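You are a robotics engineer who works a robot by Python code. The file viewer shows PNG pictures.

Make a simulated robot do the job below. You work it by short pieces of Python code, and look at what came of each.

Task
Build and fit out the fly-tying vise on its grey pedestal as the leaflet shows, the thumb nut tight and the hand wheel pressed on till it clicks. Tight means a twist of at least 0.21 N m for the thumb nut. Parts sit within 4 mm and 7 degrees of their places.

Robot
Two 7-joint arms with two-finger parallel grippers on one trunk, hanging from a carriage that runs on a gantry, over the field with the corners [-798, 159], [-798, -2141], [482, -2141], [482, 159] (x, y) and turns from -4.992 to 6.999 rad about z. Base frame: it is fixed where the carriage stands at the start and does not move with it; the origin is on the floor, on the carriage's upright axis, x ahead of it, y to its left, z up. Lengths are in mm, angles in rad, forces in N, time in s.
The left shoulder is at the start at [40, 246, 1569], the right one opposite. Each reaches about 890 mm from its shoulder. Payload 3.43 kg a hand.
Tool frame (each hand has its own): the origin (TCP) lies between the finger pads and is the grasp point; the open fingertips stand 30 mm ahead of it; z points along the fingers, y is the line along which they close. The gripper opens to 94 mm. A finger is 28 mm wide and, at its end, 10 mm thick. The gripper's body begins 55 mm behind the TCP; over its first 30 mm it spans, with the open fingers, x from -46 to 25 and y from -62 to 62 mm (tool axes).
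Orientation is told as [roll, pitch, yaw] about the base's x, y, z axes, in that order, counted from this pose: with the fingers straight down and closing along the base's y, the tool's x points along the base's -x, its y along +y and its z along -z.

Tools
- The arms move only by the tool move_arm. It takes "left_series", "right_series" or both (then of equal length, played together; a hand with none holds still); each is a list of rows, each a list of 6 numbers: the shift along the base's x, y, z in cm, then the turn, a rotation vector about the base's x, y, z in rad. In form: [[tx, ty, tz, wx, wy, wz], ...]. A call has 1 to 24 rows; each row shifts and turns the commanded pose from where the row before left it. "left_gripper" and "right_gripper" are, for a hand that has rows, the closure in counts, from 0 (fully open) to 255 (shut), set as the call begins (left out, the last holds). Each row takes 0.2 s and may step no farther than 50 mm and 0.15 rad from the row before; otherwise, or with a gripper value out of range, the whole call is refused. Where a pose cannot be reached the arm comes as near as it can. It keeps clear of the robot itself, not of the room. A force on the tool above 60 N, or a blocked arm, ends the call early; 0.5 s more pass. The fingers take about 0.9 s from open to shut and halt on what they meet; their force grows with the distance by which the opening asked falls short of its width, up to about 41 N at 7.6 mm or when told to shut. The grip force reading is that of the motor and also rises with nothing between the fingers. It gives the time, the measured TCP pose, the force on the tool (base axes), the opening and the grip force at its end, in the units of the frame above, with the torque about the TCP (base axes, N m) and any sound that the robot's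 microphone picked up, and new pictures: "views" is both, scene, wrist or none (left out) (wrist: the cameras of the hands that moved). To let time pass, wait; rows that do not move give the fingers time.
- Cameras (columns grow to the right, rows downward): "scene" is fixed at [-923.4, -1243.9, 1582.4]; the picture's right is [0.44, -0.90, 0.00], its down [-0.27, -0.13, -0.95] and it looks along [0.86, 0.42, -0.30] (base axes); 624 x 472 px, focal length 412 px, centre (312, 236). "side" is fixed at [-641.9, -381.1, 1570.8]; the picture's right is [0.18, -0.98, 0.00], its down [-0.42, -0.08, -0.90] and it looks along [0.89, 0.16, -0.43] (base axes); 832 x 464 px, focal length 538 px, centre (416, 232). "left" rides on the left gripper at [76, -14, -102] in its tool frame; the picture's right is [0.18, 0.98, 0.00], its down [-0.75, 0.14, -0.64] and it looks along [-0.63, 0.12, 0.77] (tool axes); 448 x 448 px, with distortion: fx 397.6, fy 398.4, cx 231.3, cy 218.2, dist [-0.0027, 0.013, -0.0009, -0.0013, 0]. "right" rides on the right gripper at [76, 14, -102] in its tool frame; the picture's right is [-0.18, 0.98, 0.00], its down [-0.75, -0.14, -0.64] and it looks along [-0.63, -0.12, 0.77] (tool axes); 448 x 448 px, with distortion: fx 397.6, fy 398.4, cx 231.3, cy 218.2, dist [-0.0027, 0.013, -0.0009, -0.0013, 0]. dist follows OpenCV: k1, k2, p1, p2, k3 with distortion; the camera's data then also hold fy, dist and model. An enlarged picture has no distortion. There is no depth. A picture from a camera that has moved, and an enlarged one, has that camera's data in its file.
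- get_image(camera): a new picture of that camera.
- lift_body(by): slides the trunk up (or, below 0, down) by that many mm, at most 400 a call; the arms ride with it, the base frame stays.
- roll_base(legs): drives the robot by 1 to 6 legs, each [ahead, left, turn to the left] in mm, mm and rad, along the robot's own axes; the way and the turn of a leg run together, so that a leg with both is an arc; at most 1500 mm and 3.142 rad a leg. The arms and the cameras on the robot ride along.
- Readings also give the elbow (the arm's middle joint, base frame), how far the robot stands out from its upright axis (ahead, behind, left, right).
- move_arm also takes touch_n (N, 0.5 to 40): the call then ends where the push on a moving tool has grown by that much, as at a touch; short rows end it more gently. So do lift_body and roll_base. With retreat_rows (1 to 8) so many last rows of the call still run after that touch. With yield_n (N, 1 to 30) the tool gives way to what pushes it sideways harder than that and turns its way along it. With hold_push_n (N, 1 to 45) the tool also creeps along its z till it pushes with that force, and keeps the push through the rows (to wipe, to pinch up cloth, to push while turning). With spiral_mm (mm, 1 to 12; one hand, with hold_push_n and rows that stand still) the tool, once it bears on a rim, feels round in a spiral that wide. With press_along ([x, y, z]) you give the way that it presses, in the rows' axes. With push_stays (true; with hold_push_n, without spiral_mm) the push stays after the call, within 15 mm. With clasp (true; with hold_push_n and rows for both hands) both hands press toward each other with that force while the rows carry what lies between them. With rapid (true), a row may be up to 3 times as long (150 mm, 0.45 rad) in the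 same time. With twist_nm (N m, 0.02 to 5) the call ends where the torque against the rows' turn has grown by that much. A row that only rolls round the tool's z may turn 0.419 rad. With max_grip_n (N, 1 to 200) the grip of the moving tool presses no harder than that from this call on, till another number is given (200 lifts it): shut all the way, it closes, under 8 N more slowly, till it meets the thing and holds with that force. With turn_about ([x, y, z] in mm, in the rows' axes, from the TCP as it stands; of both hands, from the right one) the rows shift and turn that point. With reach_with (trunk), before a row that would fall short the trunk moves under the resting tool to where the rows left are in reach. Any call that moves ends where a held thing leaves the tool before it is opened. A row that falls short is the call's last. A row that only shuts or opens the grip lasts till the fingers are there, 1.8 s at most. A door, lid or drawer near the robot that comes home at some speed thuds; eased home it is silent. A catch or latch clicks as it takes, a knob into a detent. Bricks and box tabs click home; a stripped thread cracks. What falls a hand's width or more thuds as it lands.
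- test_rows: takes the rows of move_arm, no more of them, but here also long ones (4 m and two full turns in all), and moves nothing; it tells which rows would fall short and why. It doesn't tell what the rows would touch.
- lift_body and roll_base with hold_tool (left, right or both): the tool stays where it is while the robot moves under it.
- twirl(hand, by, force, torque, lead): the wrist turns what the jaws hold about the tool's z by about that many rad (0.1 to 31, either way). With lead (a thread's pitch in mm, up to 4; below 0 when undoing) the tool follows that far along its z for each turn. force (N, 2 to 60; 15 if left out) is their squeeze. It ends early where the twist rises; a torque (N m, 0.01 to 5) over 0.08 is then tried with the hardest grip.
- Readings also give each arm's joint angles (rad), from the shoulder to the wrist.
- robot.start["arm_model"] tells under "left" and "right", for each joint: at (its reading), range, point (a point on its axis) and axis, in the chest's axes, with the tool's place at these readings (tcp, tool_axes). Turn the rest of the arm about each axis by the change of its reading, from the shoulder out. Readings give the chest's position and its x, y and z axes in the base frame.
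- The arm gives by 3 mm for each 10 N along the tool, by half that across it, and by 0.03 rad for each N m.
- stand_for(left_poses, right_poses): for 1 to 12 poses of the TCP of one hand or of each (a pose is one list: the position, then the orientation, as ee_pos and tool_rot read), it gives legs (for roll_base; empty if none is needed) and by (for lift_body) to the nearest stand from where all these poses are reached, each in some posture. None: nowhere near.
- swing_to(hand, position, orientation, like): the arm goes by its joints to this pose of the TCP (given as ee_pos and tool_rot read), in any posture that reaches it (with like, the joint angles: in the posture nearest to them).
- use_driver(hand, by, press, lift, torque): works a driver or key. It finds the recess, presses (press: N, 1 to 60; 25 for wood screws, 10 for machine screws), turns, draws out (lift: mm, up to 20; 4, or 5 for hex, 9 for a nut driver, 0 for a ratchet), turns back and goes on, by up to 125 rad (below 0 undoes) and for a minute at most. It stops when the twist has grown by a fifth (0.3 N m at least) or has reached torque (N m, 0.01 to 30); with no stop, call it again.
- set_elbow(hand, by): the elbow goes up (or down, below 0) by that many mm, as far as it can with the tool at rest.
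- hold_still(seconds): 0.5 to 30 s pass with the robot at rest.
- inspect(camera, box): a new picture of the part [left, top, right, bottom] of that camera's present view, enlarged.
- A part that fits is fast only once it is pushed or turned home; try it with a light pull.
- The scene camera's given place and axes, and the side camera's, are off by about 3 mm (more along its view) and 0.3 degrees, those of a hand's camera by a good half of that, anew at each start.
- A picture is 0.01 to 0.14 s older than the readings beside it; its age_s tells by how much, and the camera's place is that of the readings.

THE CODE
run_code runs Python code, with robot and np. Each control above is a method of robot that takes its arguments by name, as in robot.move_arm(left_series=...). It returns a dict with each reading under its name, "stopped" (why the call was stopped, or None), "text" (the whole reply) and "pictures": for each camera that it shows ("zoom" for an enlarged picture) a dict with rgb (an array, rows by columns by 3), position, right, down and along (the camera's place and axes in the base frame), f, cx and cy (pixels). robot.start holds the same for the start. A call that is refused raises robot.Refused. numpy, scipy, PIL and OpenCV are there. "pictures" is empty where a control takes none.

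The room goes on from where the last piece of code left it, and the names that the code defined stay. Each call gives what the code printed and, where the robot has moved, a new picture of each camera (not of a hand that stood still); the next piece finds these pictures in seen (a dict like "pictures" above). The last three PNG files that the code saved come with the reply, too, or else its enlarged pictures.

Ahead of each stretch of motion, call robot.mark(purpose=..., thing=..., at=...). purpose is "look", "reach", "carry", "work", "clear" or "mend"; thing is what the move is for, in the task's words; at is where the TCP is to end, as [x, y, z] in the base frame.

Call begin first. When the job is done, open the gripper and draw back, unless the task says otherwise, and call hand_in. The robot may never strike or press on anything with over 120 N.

Request:
begin()

```text
The code runs in /workdir/runs/start0.
clock: 0.0
left_ee_pos: [451.2, 278.9, 1072.5]
left_tool_rot: [-0.001, -0.001, 0.0]
left_wrist_force: [0.2, 1.1, 0.0]
left_wrist_torque: [0.0, 0.02, 0.02]
left_opening: 94.0
left_grip_force: 0.1
left_joint angles: [0.059, 0.009, 0.07, 1.677, 0.026, -1.738, -0.096]
left_elbow: [92.5, 249.8, 1232.8]
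right_ee_pos: [544.3, -154.3, 1116.6]
right_tool_rot: [0.0, 0.001, 0.001]
right_wrist_force: [0.1, 0.6, 1.1]
right_wrist_torque: [0.02, -0.01, -0.02]
right_opening: 93.8
right_grip_force: 0.0
right_joint angles: [0.367, -0.065, -0.168, 1.401, 0.0, -1.773, 0.18]
right_elbow: [193.3, -217.6, 1264.7]
trunk travel left (down, up): [-722.0, 59.0]
robot x, y, heading: [-4.1, -1.9, 0.0]
stands out: [590.0, 94.0, 340.0, 307.0]
chest position: [0.1, 0.3, 1570.2]
chest axes: [[1.0, 0.0, 0.0], [0.0, 1.0, 0.0], [0.0, 0.0, 1.0]]
at 0 s; pictures: scene, right, left, side
```

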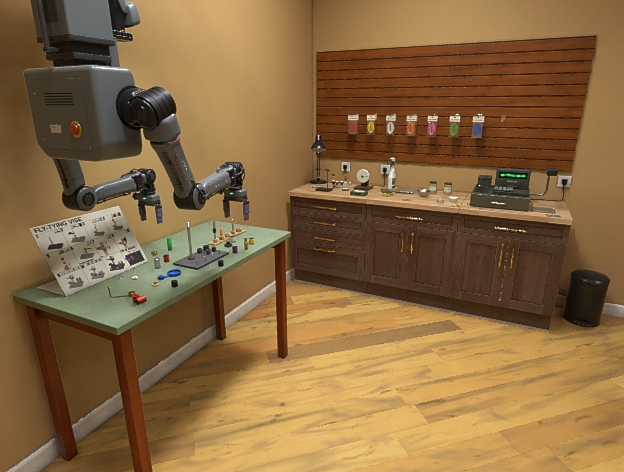

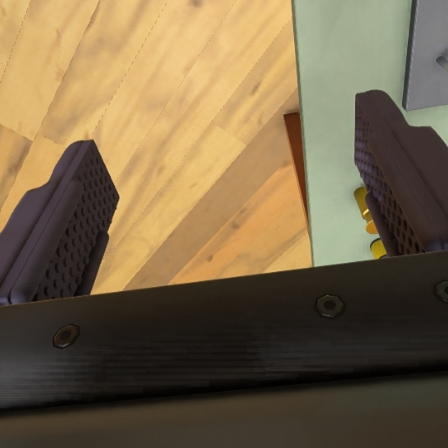

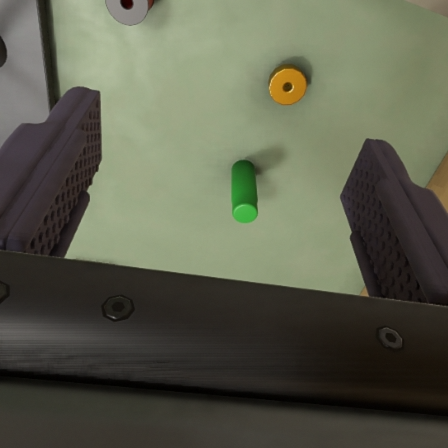

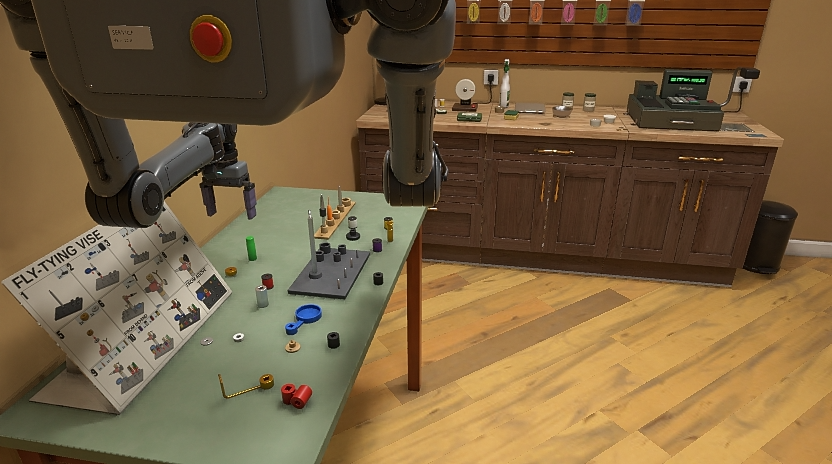

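```python
from PIL import Image
import os
def save(p,name):
    Image.fromarray(np.asarray(p['rgb']).astype(np.uint8)).save(name)
r=robot.inspect(camera='scene',box=[25,200,155,300]); save(r['pictures']['zoom'],'a.png'); print({k:v for k,v in r['pictures']['zoom'].items() if k!='rgb'}, r['pictures']['zoom']['rgb'].shape)
r=robot.inspect(camera='side',box=[0,200,240,420]); save(r['pictures']['zoom'],'b.png')
r=robot.inspect(camera='side',box=[190,180,420,420]); save(r['pictures']['zoom'],'c.png')
print(r['text'])
print(robot.start.keys())
print(robot.start['arm_model'])
```

```text
{'position': array([ -923.4, -1243.9,  1582.4]), 'right': array([ 0.4398, -0.8981,  0.    ]), 'down': array([-0.2704, -0.1324, -0.9536]), 'along': array([ 0.8564,  0.4194, -0.3011]), 'f': 1944.8, 'cx': 1359.8, 'cy': 169.9, 'age_s': 0.045} (472, 624, 3)
1.93 times; it has an f, cx and cy of its own
dict_keys(['stopped', 'text', 'clock', 'left_ee_pos', 'left_tool_rot', 'left_wrist_force', 'left_wrist_torque', 'left_opening', 'left_grip_force', 'left_joint angles', 'left_elbow', 'right_ee_pos', 'right_tool_rot', 'right_wrist_force', 'right_wrist_torque', 'right_opening', 'right_grip_force', 'right_joint angles', 'right_elbow', 'trunk travel left (down, up)', 'robot x, y, heading', 'stands out', 'chest position', 'chest axes', 'pictures', 'arm_model'])
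{'left': {'at': [0.06004, 0.00855, 0.06929, 1.67709, 0.02618, -1.73765, -0.09547], 'range': [[-1.15192, 2.96706], [-0.40143, 2.56563], [-2.56563, 2.56563], [0.03491, 2.51327], [-1.46608, 1.46608], [-2.00713, 2.00713], [-3.00197, 3.00197]], 'point': [[40.0, 173.2, 0.0], [40.0, 246.2, 0.0], [46.1, 247.0, -101.4], [91.5, 251.2, -336.3], [375.1, 270.9, -320.1], [451.8, 278.3, -307.2], [451.8, 278.3, -362.2]], 'axis': [[0.0, -1.0, 0.0], [0.9982, 0.0, 0.06], [-0.06, -0.0086, 0.9982], [0.0695, -0.9976, -0.0044], [-0.1653, -0.0159, 0.9861], [0.0953, -0.9954, 0.0], [0.0, 0.0, 1.0]], 'slides': [False, False, False, False, False, False, False], 'tcp': [451.8, 278.3, -497.2], 'tool_axes': [[-1.0, 0.0, 0.0], [0.0, 1.0, 0.0], [0.0, 0.0, -1.0]]}, 'right': {'at': [0.36634, -0.06475, -0.16703, 1.40115, -0.0007, -1.77291, 0.17959], 'range': [[-1.15192, 2.96706], [-0.40143, 2.56563], [-2.56563, 2.56563], [0.03491, 2.51327], [-1.46608, 1.46608], [-2.00713, 2.00713], [-3.00197, 3.00197]], 'point': [[40.0, -173.2, 0.0], [40.0, -246.2, 0.0], [76.3, -239.6, -94.7], [189.8, -219.1, -304.3], [468.8, -168.6, -278.1], [544.1, -154.9, -262.4], [544.1, -154.9, -317.4]], 'axis': [[0.0, -1.0, 0.0], [-0.9337, 0.0, -0.3582], [0.3574, 0.0648, -0.9317], [0.1781, -0.984, -0.0001], [0.1976, 0.0358, -0.9796], [0.1787, -0.9839, 0.0], [0.0001, 0.0, -1.0]], 'slides': [False, False, False, False, False, False, False], 'tcp': [544.1, -154.9, -452.4], 'tool_axes': [[-1.0, -0.0001, -0.0001], [-0.0001, 1.0, 0.0], [0.0001, 0.0, -1.0]]}}
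at 0 s; pictures: a.png, b.png, c.png
```

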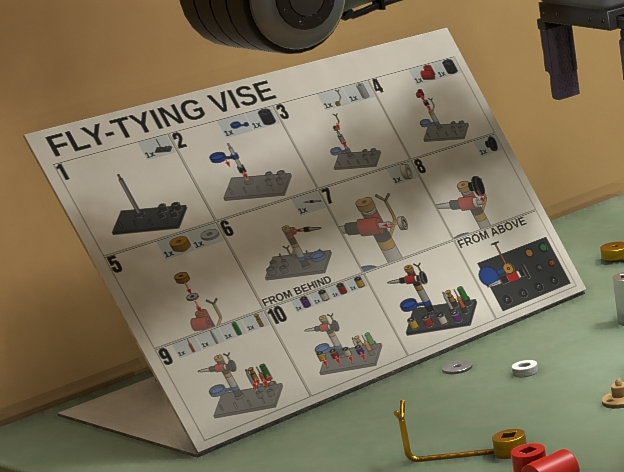

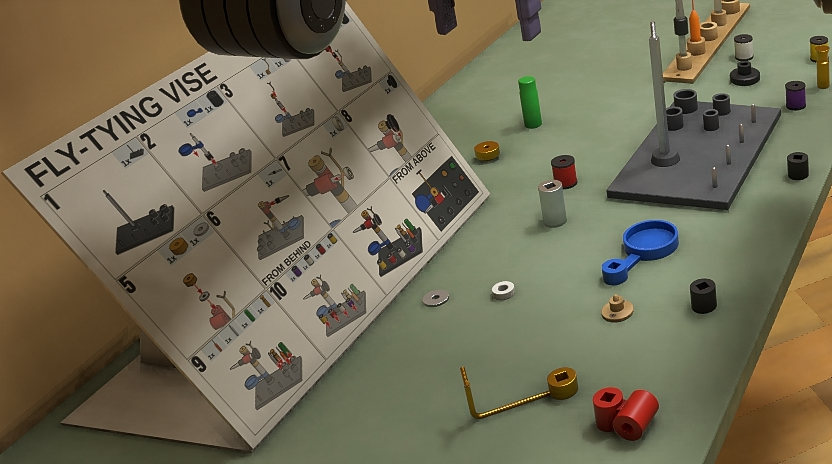

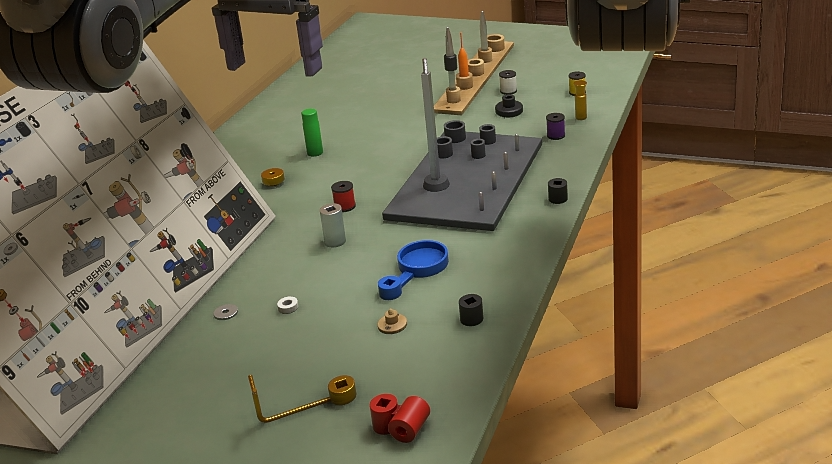

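```python
import cv2
def zoom(cam,box,name=None):
    r=robot.inspect(camera=cam,box=list(box)); p=r['pictures']['zoom']
    if name: save(p,name)
    return p
z1=zoom('scene',[30,205,108,264]); z2=zoom('scene',[75,200,153,259]); z3=zoom('scene',[48,240,126,299])
for z,n in ((z1,'a.png'),(z2,'b.png'),(z3,'c.png')):
    im=cv2.resize(z['rgb'],None,fx=2,fy=2,interpolation=cv2.INTER_CUBIC); Image.fromarray(im).save(n)
    print(z['f'])
```

```text
3296.3
3296.3
3296.3
at 0 s; pictures: a.png, b.png, c.png
```

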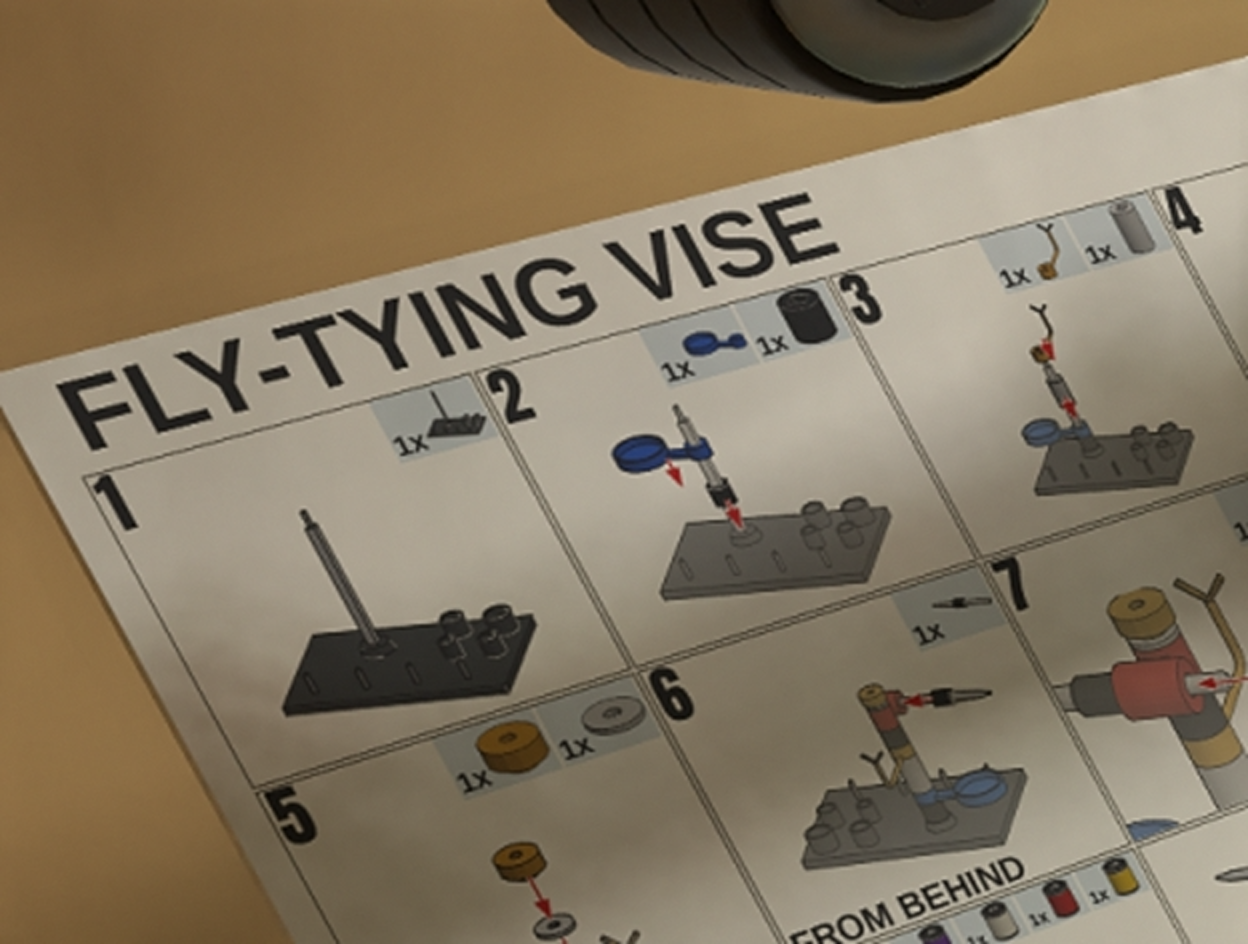

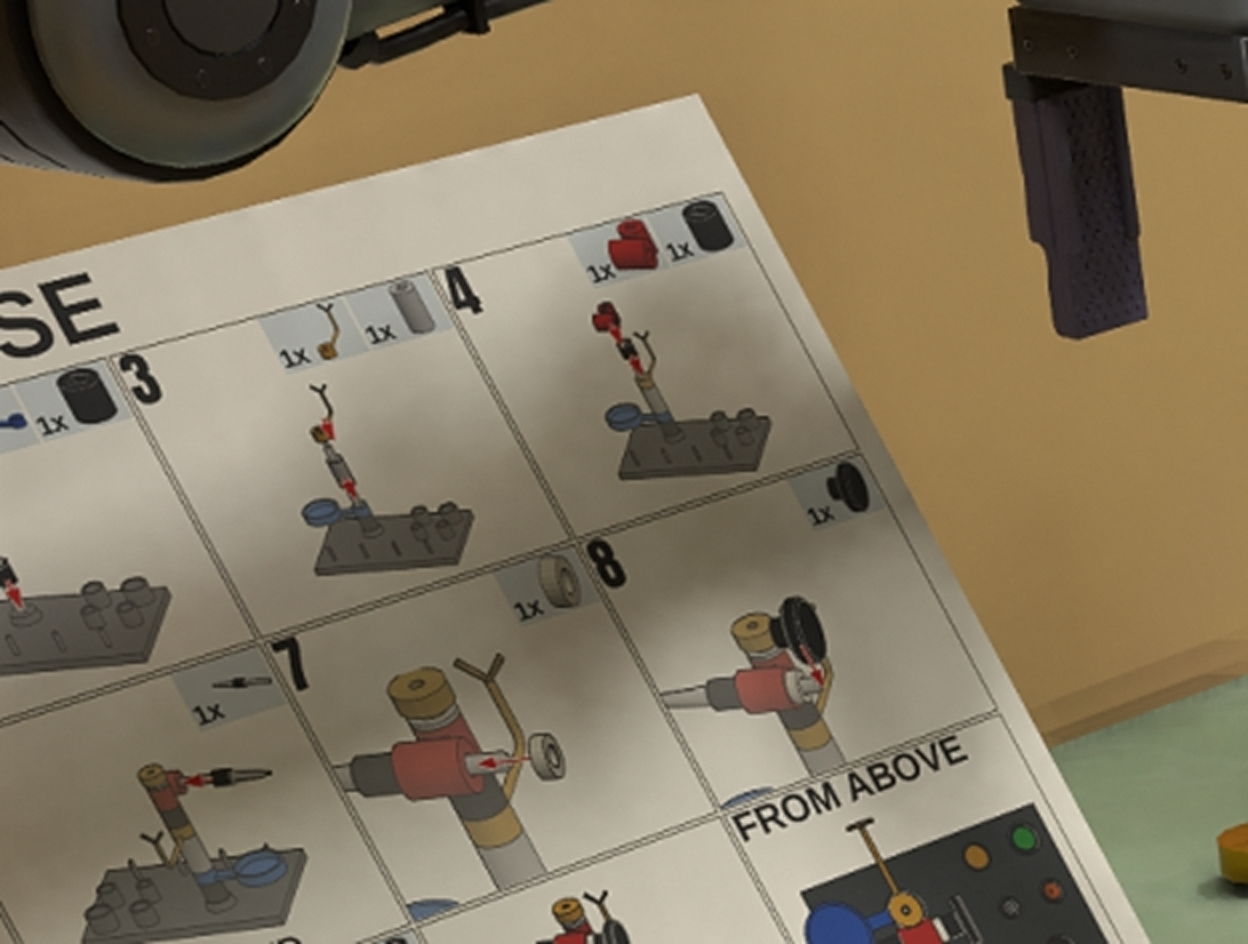

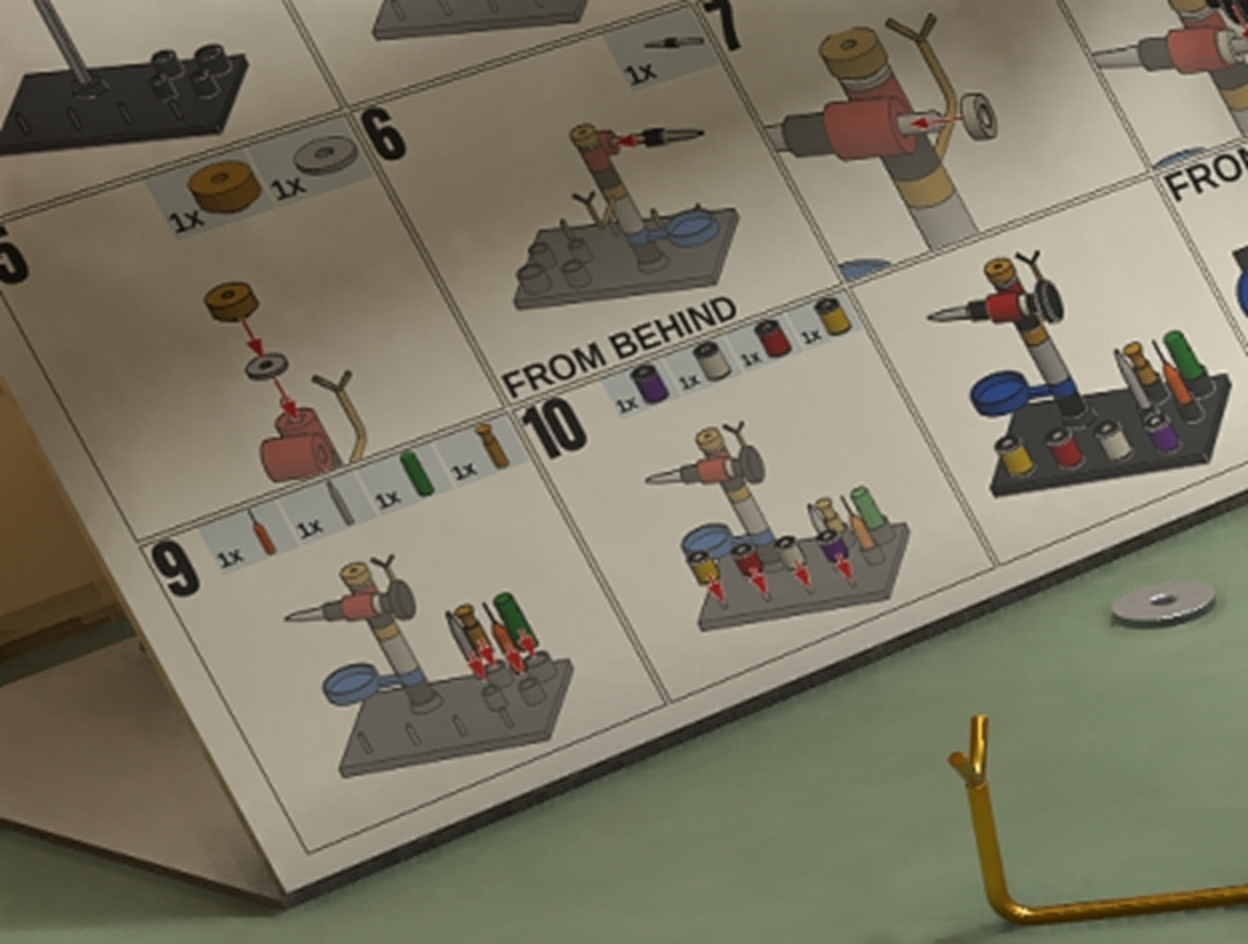

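```python
def proj(p,X):
    X=np.asarray(X,float); d=X-p['position']
    x=d@p['right']; y=d@p['down']; z=d@p['along']
    xn=x/z; yn=y/z
    fy=p.get('fy',p['f'])
    if 'dist' in p and p['dist'] is not None:
        k1,k2,p1,p2,k3=p['dist']; r2=xn*xn+yn*yn
        g=1+k1*r2+k2*r2*r2+k3*r2**3
        xn,yn=xn*g+2*p1*xn*yn+p2*(r2+2*xn*xn), yn*g+p1*(r2+2*yn*yn)+2*p2*xn*yn
    return np.stack([p['cx']+p['f']*xn,p['cy']+fy*yn],-1)
def ray(p,uv):
    fy=p.get('fy',p['f'])
    xn=(uv[0]-p['cx'])/p['f']; yn=(uv[1]-p['cy'])/fy
    if 'dist' in p and p['dist'] is not None:
        K=np.array([[p['f'],0,p['cx']],[0,fy,p['cy']],[0,0,1]])
        xn,yn=cv2.undistortPoints(np.array([[uv]],float),K,np.array(p['dist'],float))[0,0]
    d=p['along']+xn*p['right']+yn*p['down']; return d/np.linalg.norm(d)
def onz(p,uv,z):
    d=ray(p,uv); return p['position']+d*(z-p['position'][2])/d[2]
def tri(obs):
    A=np.zeros((3,3)); b=np.zeros(3)
    for p,uv in obs:
        d=ray(p,uv); M=np.eye(3)-np.outer(d,d); A+=M; b+=M@p['position']
    X=np.linalg.solve(A,b)
    res=[np.linalg.norm(np.cross(X-p['position'],ray(p,uv))) for p,uv in obs]
    return X,res
S0=robot.start['pictures']
for k in S0: print(k,{a:b for a,b in S0[k].items() if a!='rgb'})
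def mosaic(cam,box,s=6):
    # stitched picture at s times
    P=S0[cam]; H,W=P['rgb'].shape[:2]
    l,t,r_,b=box
    out=np.zeros((int((b-t)*s),int((r_-l)*s),3),np.uint8)
    q=dict(position=P['position'],right=P['right'],down=P['down'],along=P['along'],f=P['f']*s,cx=(P['cx']-l)*s,cy=(P['cy']-t)*s)
    tw=W/s; th=H/s
    y=t
    while y<b:
        x=l
        while x<r_:
            x0=min(x,W-tw); y0=min(y,H-th)
            z=zoom(cam,[x0,y0,x0+tw,y0+th])
            k=q['f']/z['f']
            M=np.array([[k,0,q['cx']-k*z['cx']],[0,k,q['cy']-k*z['cy']]])
            w=cv2.warpAffine(z['rgb'],M,(out.shape[1],out.shape[0]),flags=cv2.INTER_CUBIC)
            m=cv2.warpAffine(np.ones(z['rgb'].shape[:2],np.uint8),M,(out.shape[1],out.shape[0]),flags=cv2.INTER_NEAREST)
            m=cv2.erode(m,np.ones((5,5),np.uint8))
            out[m>0]=w[m>0]
            x+=tw-3
        y+=th-3
    q['rgb']=out
    return q
ML=mosaic('side',[0,200,240,420])
save(ML,'a.png')
print(ML['rgb'].shape)
```

```text
scene {'position': array([ -923.4, -1243.9,  1582.4]), 'right': array([ 0.4398, -0.8981,  0.    ]), 'down': array([-0.2704, -0.1324, -0.9536]), 'along': array([ 0.8564,  0.4194, -0.3011]), 'f': 412.0, 'cx': 312.0, 'cy': 236.0, 'age_s': 0.045}
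right {'position': array([ 467.1, -141.9, 1218.5]), 'right': array([ 0.184 ,  0.9829, -0.0013]), 'down': array([ 0.7533, -0.1402,  0.6427]), 'along': array([ 0.6315, -0.1192, -0.7662]), 'f': 397.6, 'cx': 231.3, 'cy': 218.2, 'fy': 398.4, 'dist': array([-0.0027,  0.013 , -0.0009, -0.0013,  0.    ]), 'model': 'radial', 'age_s': 0.035}
left {'position': array([ 377.3,  264.8, 1173.8]), 'right': array([-0.1835,  0.983 , -0.0018]), 'down': array([0.7541, 0.1419, 0.6412]), 'along': array([ 0.6305,  0.1163, -0.7674]), 'f': 397.6, 'cx': 231.3, 'cy': 218.2, 'fy': 398.4, 'dist': array([-0.0027,  0.013 , -0.0009, -0.0013,  0.    ]), 'model': 'radial', 'age_s': 0.045}
side {'position': array([-641.9, -381.1, 1570.8]), 'right': array([ 0.1786, -0.9839,  0.    ]), 'down': array([-0.4243, -0.077 , -0.9022]), 'along': array([ 0.8877,  0.1611, -0.4312]), 'f': 537.5, 'cx': 416.0, 'cy': 232.0, 'age_s': 0.024}
(1320, 1440, 3)
at 0 s; pictures: a.png
```

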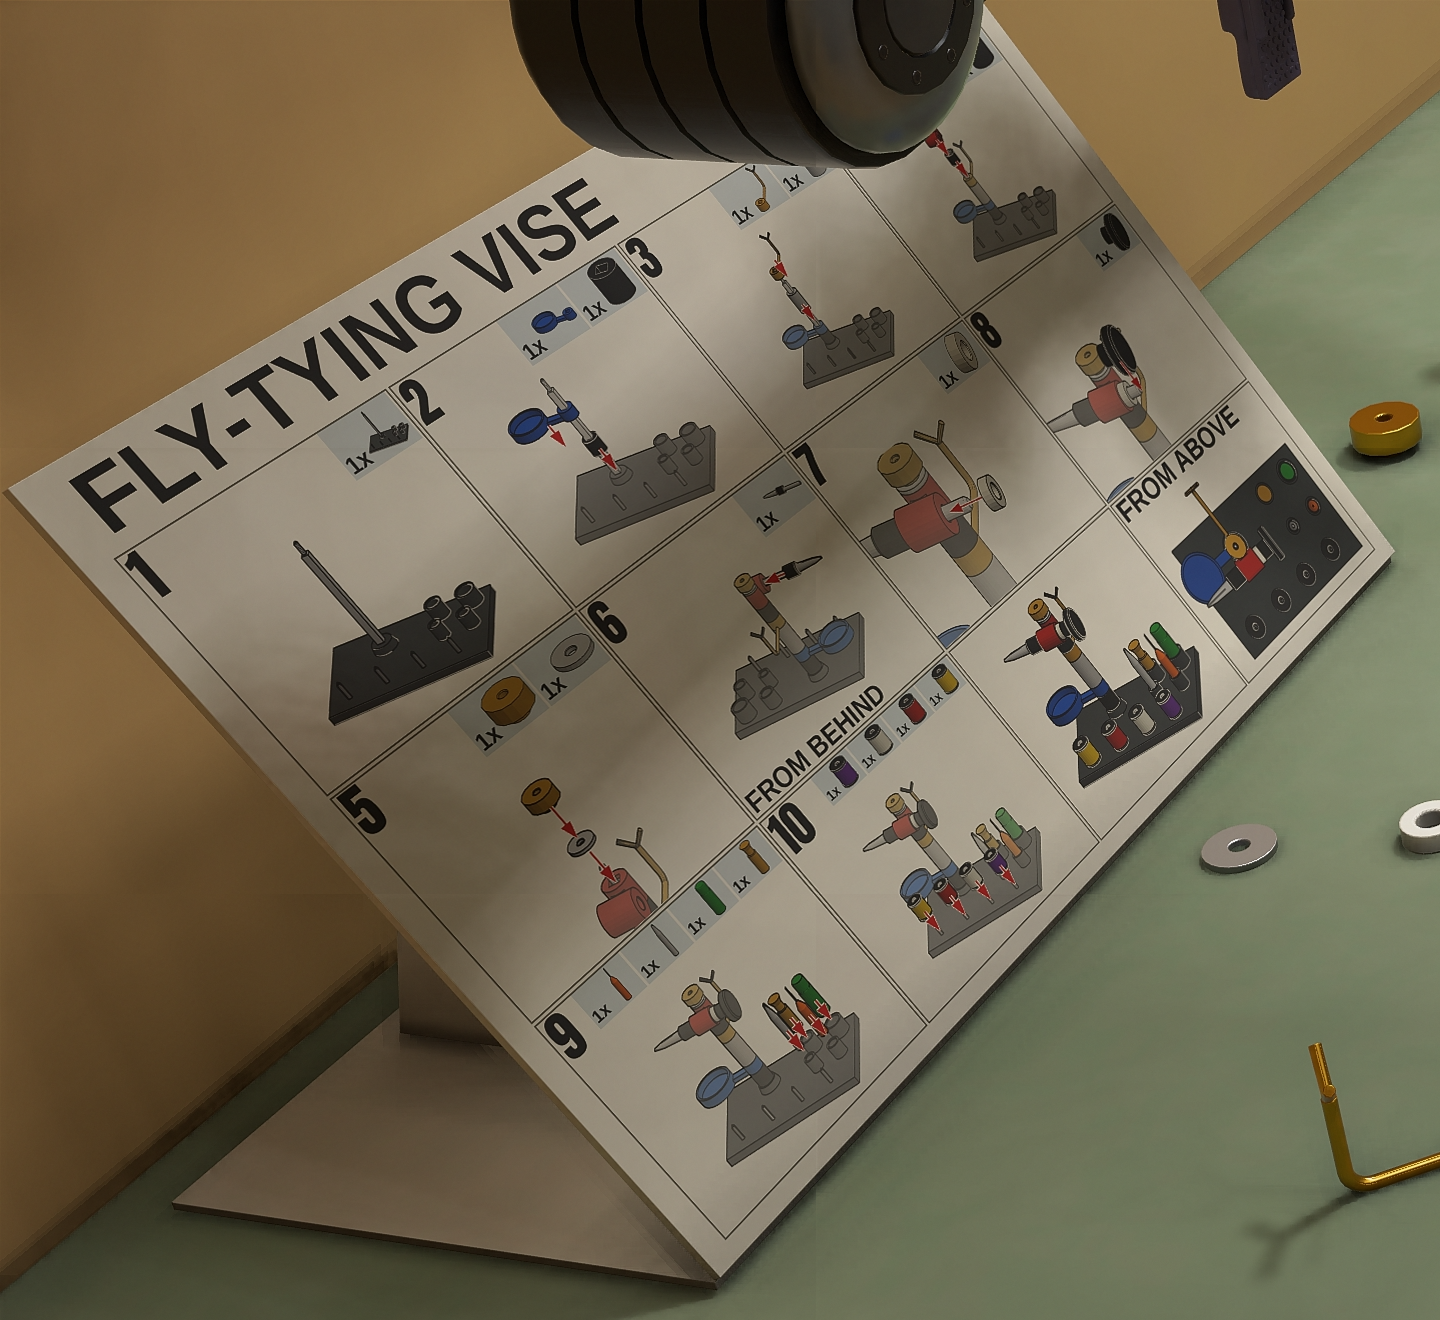

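```python
src=np.float32([[115,557],[725,1239],[1375,551],[1114,203]])
dst=np.float32([[40,40],[40,1540],[2040,1540],[2040,540]])
Hh=cv2.getPerspectiveTransform(src,dst)
R=cv2.warpPerspective(ML['rgb'],Hh,(2080,1580),flags=cv2.INTER_CUBIC)
Rf=R.astype(float); 
bg=cv2.GaussianBlur(cv2.dilate(R.max(2),np.ones((101,101),np.uint8)),(0,0),30).astype(float)
Rn=np.clip(Rf/bg[...,None]*245,0,255).astype(np.uint8)
Image.fromarray(Rn).save('a.png')
Image.fromarray(cv2.resize(Rn[1030:1560,1030:2060],None,fx=1.6,fy=1.6,interpolation=cv2.INTER_CUBIC)).save('b.png')
```

```text
at 0 s; pictures: b.png
```

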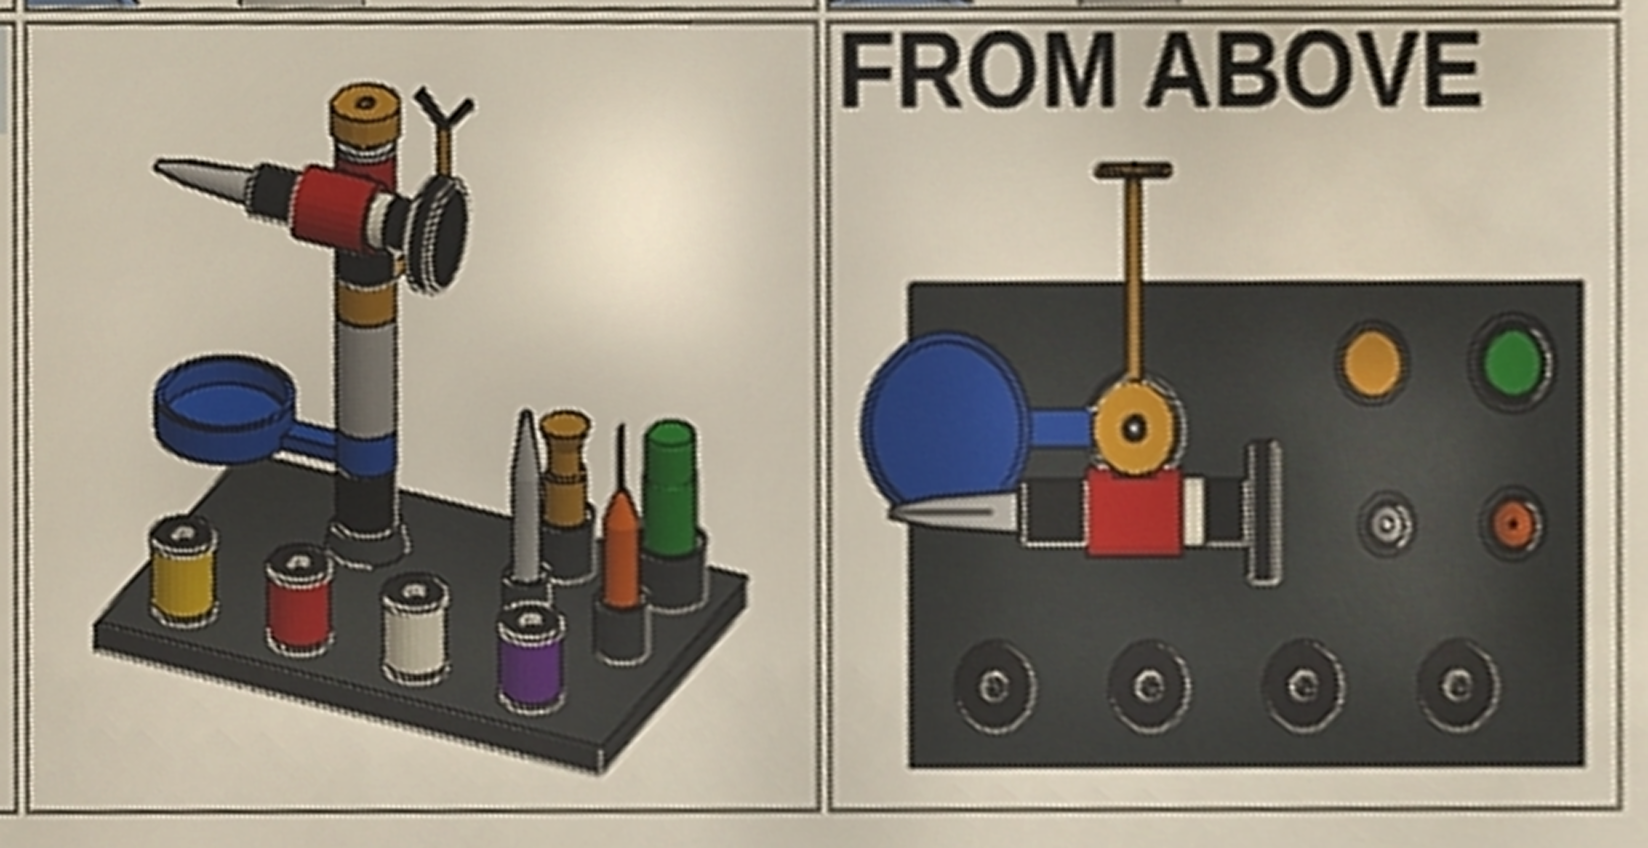

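```python
Image.fromarray(cv2.resize(Rn[30:550,530:2060],None,fx=1.1,fy=1.0,interpolation=cv2.INTER_CUBIC)).save('a.png')
Image.fromarray(cv2.resize(Rn[530:1050,30:2060],None,fx=0.9,fy=0.8,interpolation=cv2.INTER_AREA)).save('b.png')
Image.fromarray(cv2.resize(Rn[1030:1560,30:1050],None,fx=1.6,fy=1.4,interpolation=cv2.INTER_CUBIC)).save('c.png')
```

```text
at 0 s; pictures: a.png, b.png, c.png
```

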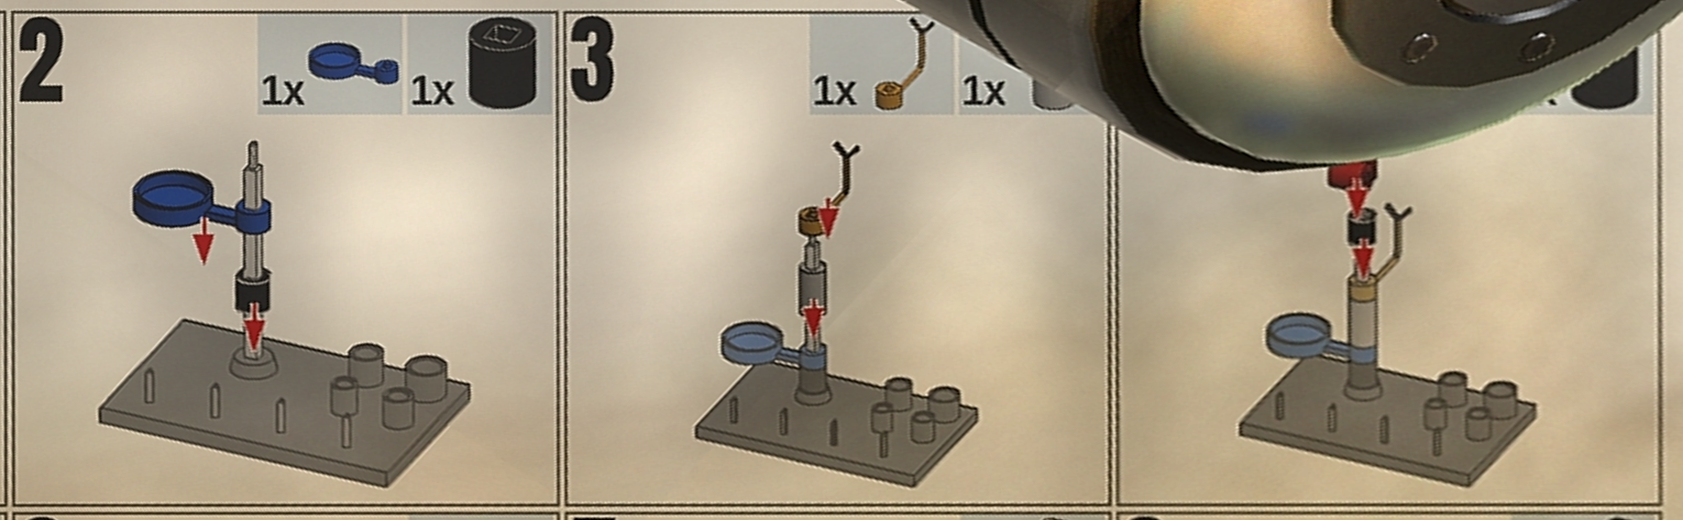

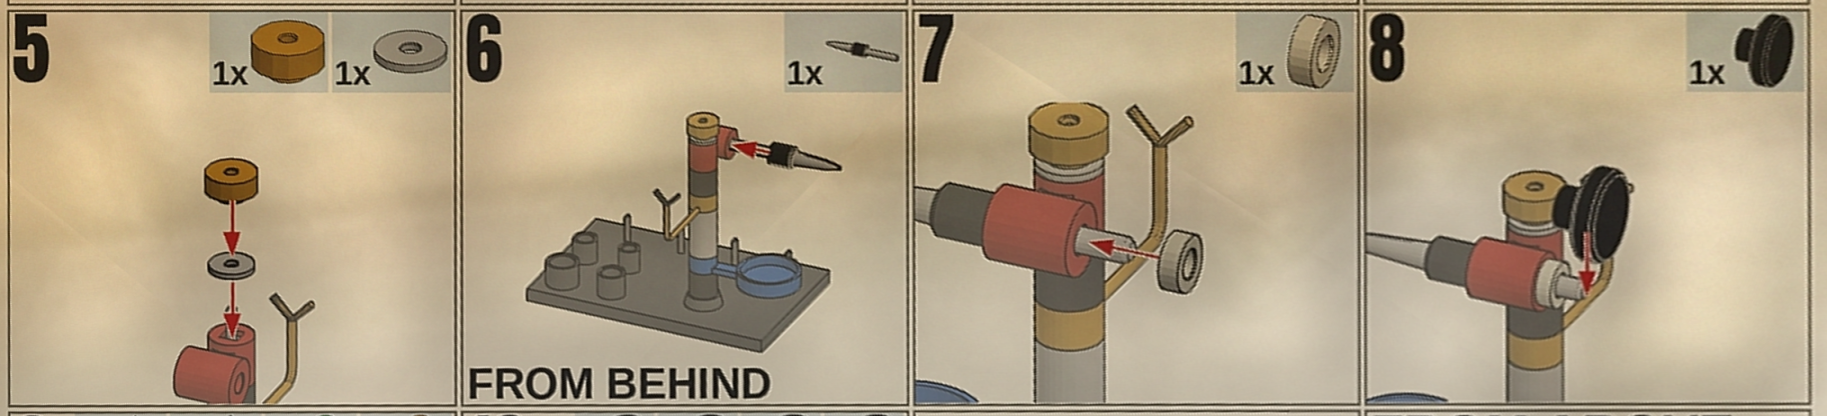

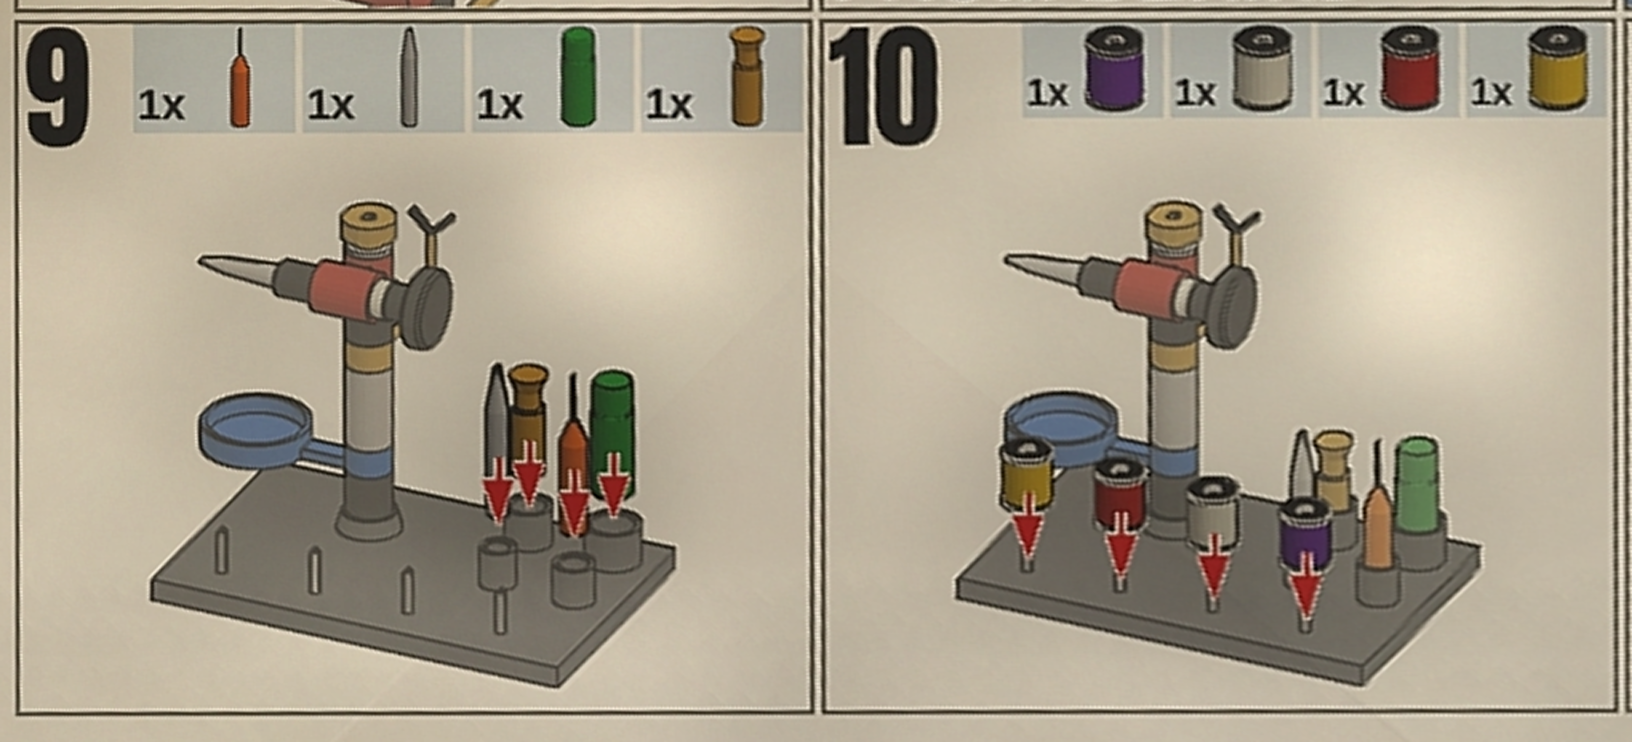

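```python
MA=mosaic('side',[190,280,370,420]); save(MA,'a.png')
MB=mosaic('side',[215,180,410,315]); save(MB,'b.png')
MC=mosaic('scene',[100,205,270,315]); save(MC,'c.png')
```

```text
at 0 s; pictures: a.png, b.png, c.png
```

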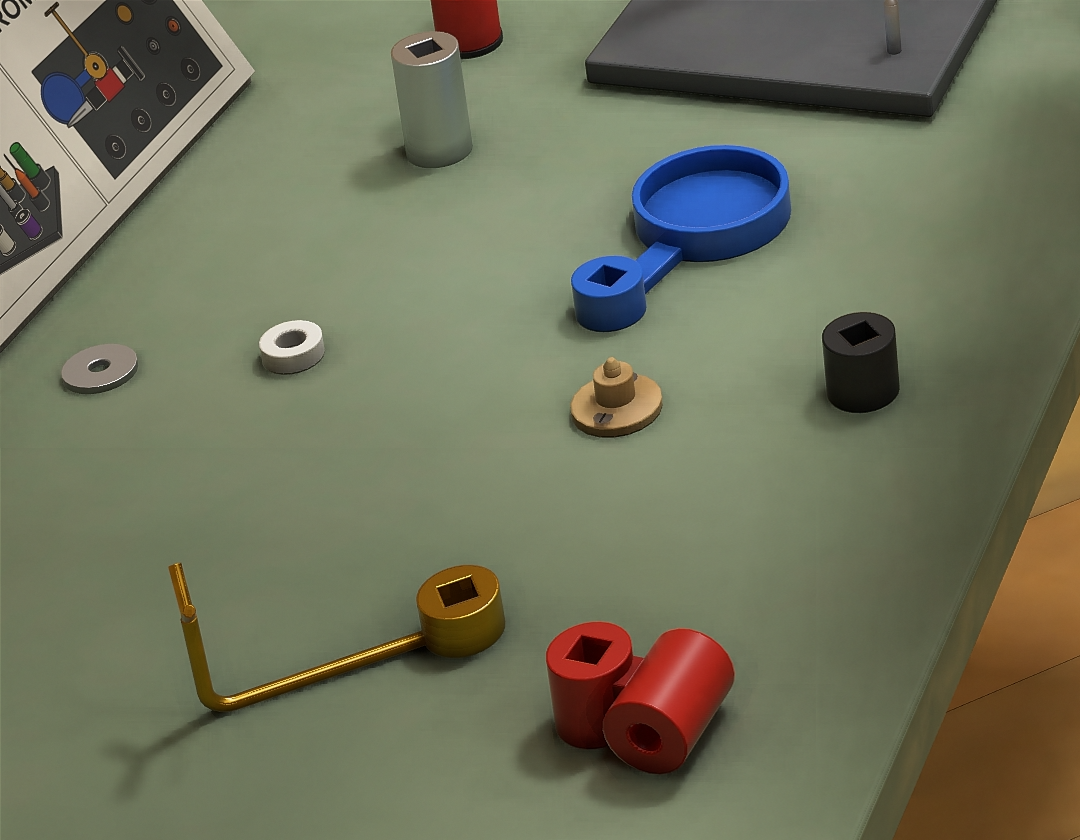

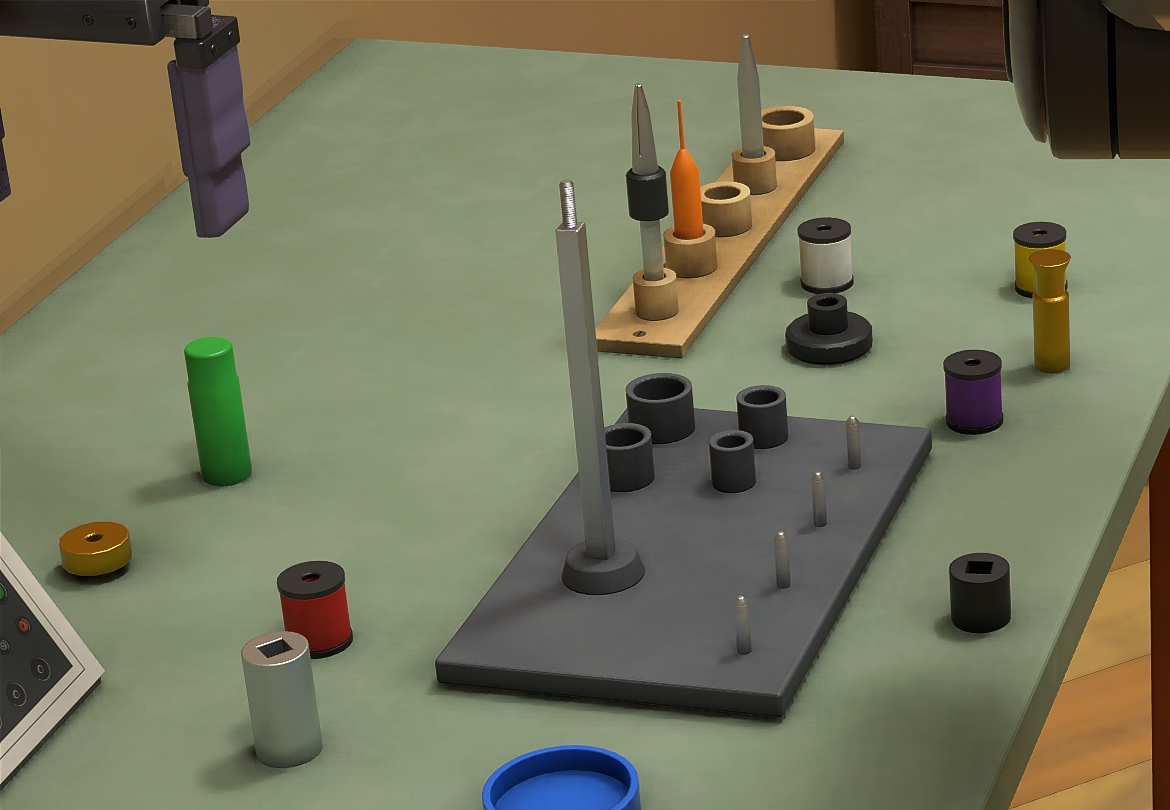

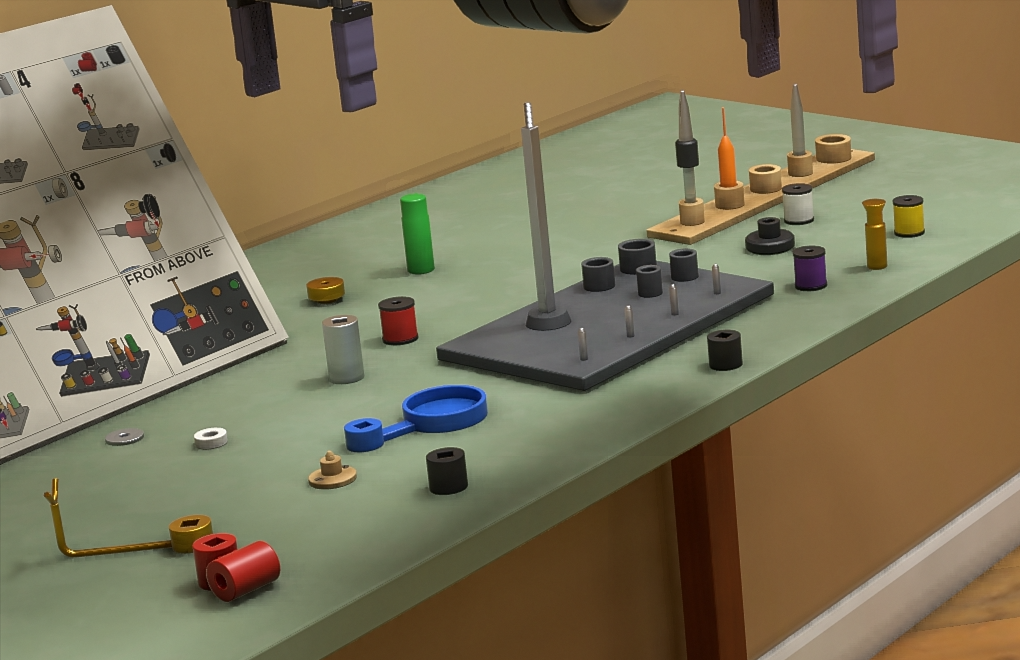

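```python
np.set_printoptions(precision=1,suppress=True,linewidth=160)
pts={
'stemtop':(MB,(567,181),(527,103)),
'shoulder':(MB,(570,228),(531,127)),
'c_nl':(MB,(436,661),(438,349)),
'c_nr':(MB,(782,697),(583,379)),
'c_fr':(MB,(931,430),(774,283)),
'pin1':(MB,(742,597),(582,328)),'pin2':(MB,(781,532),(629,306)),'pin3':(MB,(817,472),(673,284)),'pin4':(MB,(852,416),(716,264)),
'cup_brass':(MB,(626,434),(597.5,262)),'cup_green':(MB,(659,386),(636.5,245)),'cup_grey':(MB,(731.5,440),(648.5,270)),'cup_orange':(MB,(761.5,396),(683.5,254)),
'green':(MB,(209,347),(413,198)),'nut':(MB,(94,537),(325,283)),'redspool':(MB,(311,577),(397,303)),'silver':(MB,(275,647),(340,321)),
'black2':(MB,(980,567),(725,335)),'purple':(MB,(973,362),(810,251)),'brass':(MB,(1050,258),(874,203)),'yellow':(MB,(1040,233),(909,200)),
'white':(MB,(825,229),(798,189)),'wheel':(MB,(827,300),(769,220)),'jawtip':(MB,(639,85),(683,91)),'jawcollar_top':(MB,(646,175),(686.5,141)),'orangetip':(MB,(680,100),(723,107)),'greytip':(MB,(746,35),(796,85)),
'rack1':(MB,(654,279),(691,203)),'rack2':(MB,(689,235),(728,186)),'rack3':(MB,(725,193),(765,171)),'rack4':(MB,(753,154),(799,156)),'rack5':(MB,(787,117),(833,141)),
'bluehub':(MA,(607,275),(364,426)),'bluetray':(MA,(711,187),(444,401)),'black1':(MA,(858,333),(446,456)),'ring':(MA,(291,339),(210,434)),'washer':(MA,(99,365),(124,436)),
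'crhub':(MA,(458,591),(190,524)),'redhub':(MA,(589,650),(214,543)),'redbore':(MA,(645,737),(220,580)),'crtip':(MA,(175,565),(55,479)),'crbend':(MA,(215,706),(67,553)),'peg':(MA,(612,358),(330,451))}
X={}
for k,(M,a,b) in pts.items():
    X[k],res=tri([(M,a),(MC,b)]); print(k,X[k],np.round(res[0],1))
```

```text
stemtop [ 469.6   77.3 1068.8] 2.1
shoulder [ 472.5   78.8 1047.8] 2.9
c_nl [396.8 122.2 884.8] 1.2
c_nr [394.5 -23.4 886.2] 1.6
c_fr [628.  -23.  885.9] 2.7
pin1 [424.2   0.7 912.4] 2.0
pin2 [478.8   1.3 911.9] 2.0
pin3 [531.6   1.3 912.6] 2.4
pin4 [585.5   1.1 912.4] 2.6
cup_brass [551.   94.5 911.5] 1.7
cup_green [602.   96.9 909.9] 2.0
cup_grey [559.2  48.9 908.8] 1.9
cup_orange [603.5  48.9 908.6] 2.1
green [541.2 281.7 942.7] 1.9
nut [453.8 299.  892.6] 1.4
redspool [417.9 182.6 905.7] 1.4
silver [339.8 160.2 921.3] 0.9
black2 [491.4 -80.3 896.8] 2.4
purple [663.8 -34.5 904.4] 2.9
brass [725.6 -57.8 932. ] 3.0
yellow [813.7 -32.2 904.9] 3.6
white [796.7  75.9 905.4] 3.1
wheel [724.6  54.  900.7] 3.0
jawtip [ 730.9  143.8 1004.8] 3.4
jawcollar_top [729.4 143.2 959. ] 3.8
orangetip [781.9 142.5 977.3] 3.5
greytip [891.7 143.7 970.9] 3.5
rack1 [730.8 144.2 901.7] 3.0
rack2 [782.4 143.3 903. ] 3.1
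rack3 [834.9 141.5 903.4] 2.6
rack4 [890.2 143.8 902.5] 2.7
rack5 [938.9 139.5 904.8] 2.7
bluehub [256.2  56.  887. ] 0.8
bluetray [317.5  39.6 886.3] 0.9
black1 [229.8 -47.5 894.3] 0.7
ring [206.6 154.2 881.7] 0.5
washer [185.5 216.8 877. ] 0.1
crhub [ 87.8  37.3 886.6] 0.1
redhub [ 58.5 -19.4 897.7] 0.1
redbore [ 39.3 -43.6 885.6] 0.2
crtip [ 45.1 103.7 922.7] 0.1
crbend [ 39.2  95.5 874.5] 0.0
peg [201.7  31.3 893.8] 0.7
at 0 s; pictures: none, as the robot has not moved
```

```python
MH=mosaic('scene',[120,150,270,235]); save(MH,'a.png')
MH2=mosaic('side',[160,110,299,230]); save(MH2,'b.png')
def crop(M,c,w,h,s):
    x,y=int(c[0]),int(c[1]); im=M['rgb'][max(0,y-h):y+h,max(0,x-w):x+w]
    return cv2.resize(im,None,fx=s,fy=s,interpolation=cv2.INTER_CUBIC)
ims=[crop(MB,(570,210),60,60,4),crop(MB,(827,325),60,60,4),crop(MB,(645,140),60,60,4)]
ims2=[crop(MB,(650,260),60,60,4),crop(MB,(95,545),60,60,4),crop(MB,(980,590),60,60,4)]
Image.fromarray(np.vstack([np.hstack(ims),np.hstack(ims2)])).save('c.png')
```

```text
at 0 s; pictures: a.png, b.png, c.png
```

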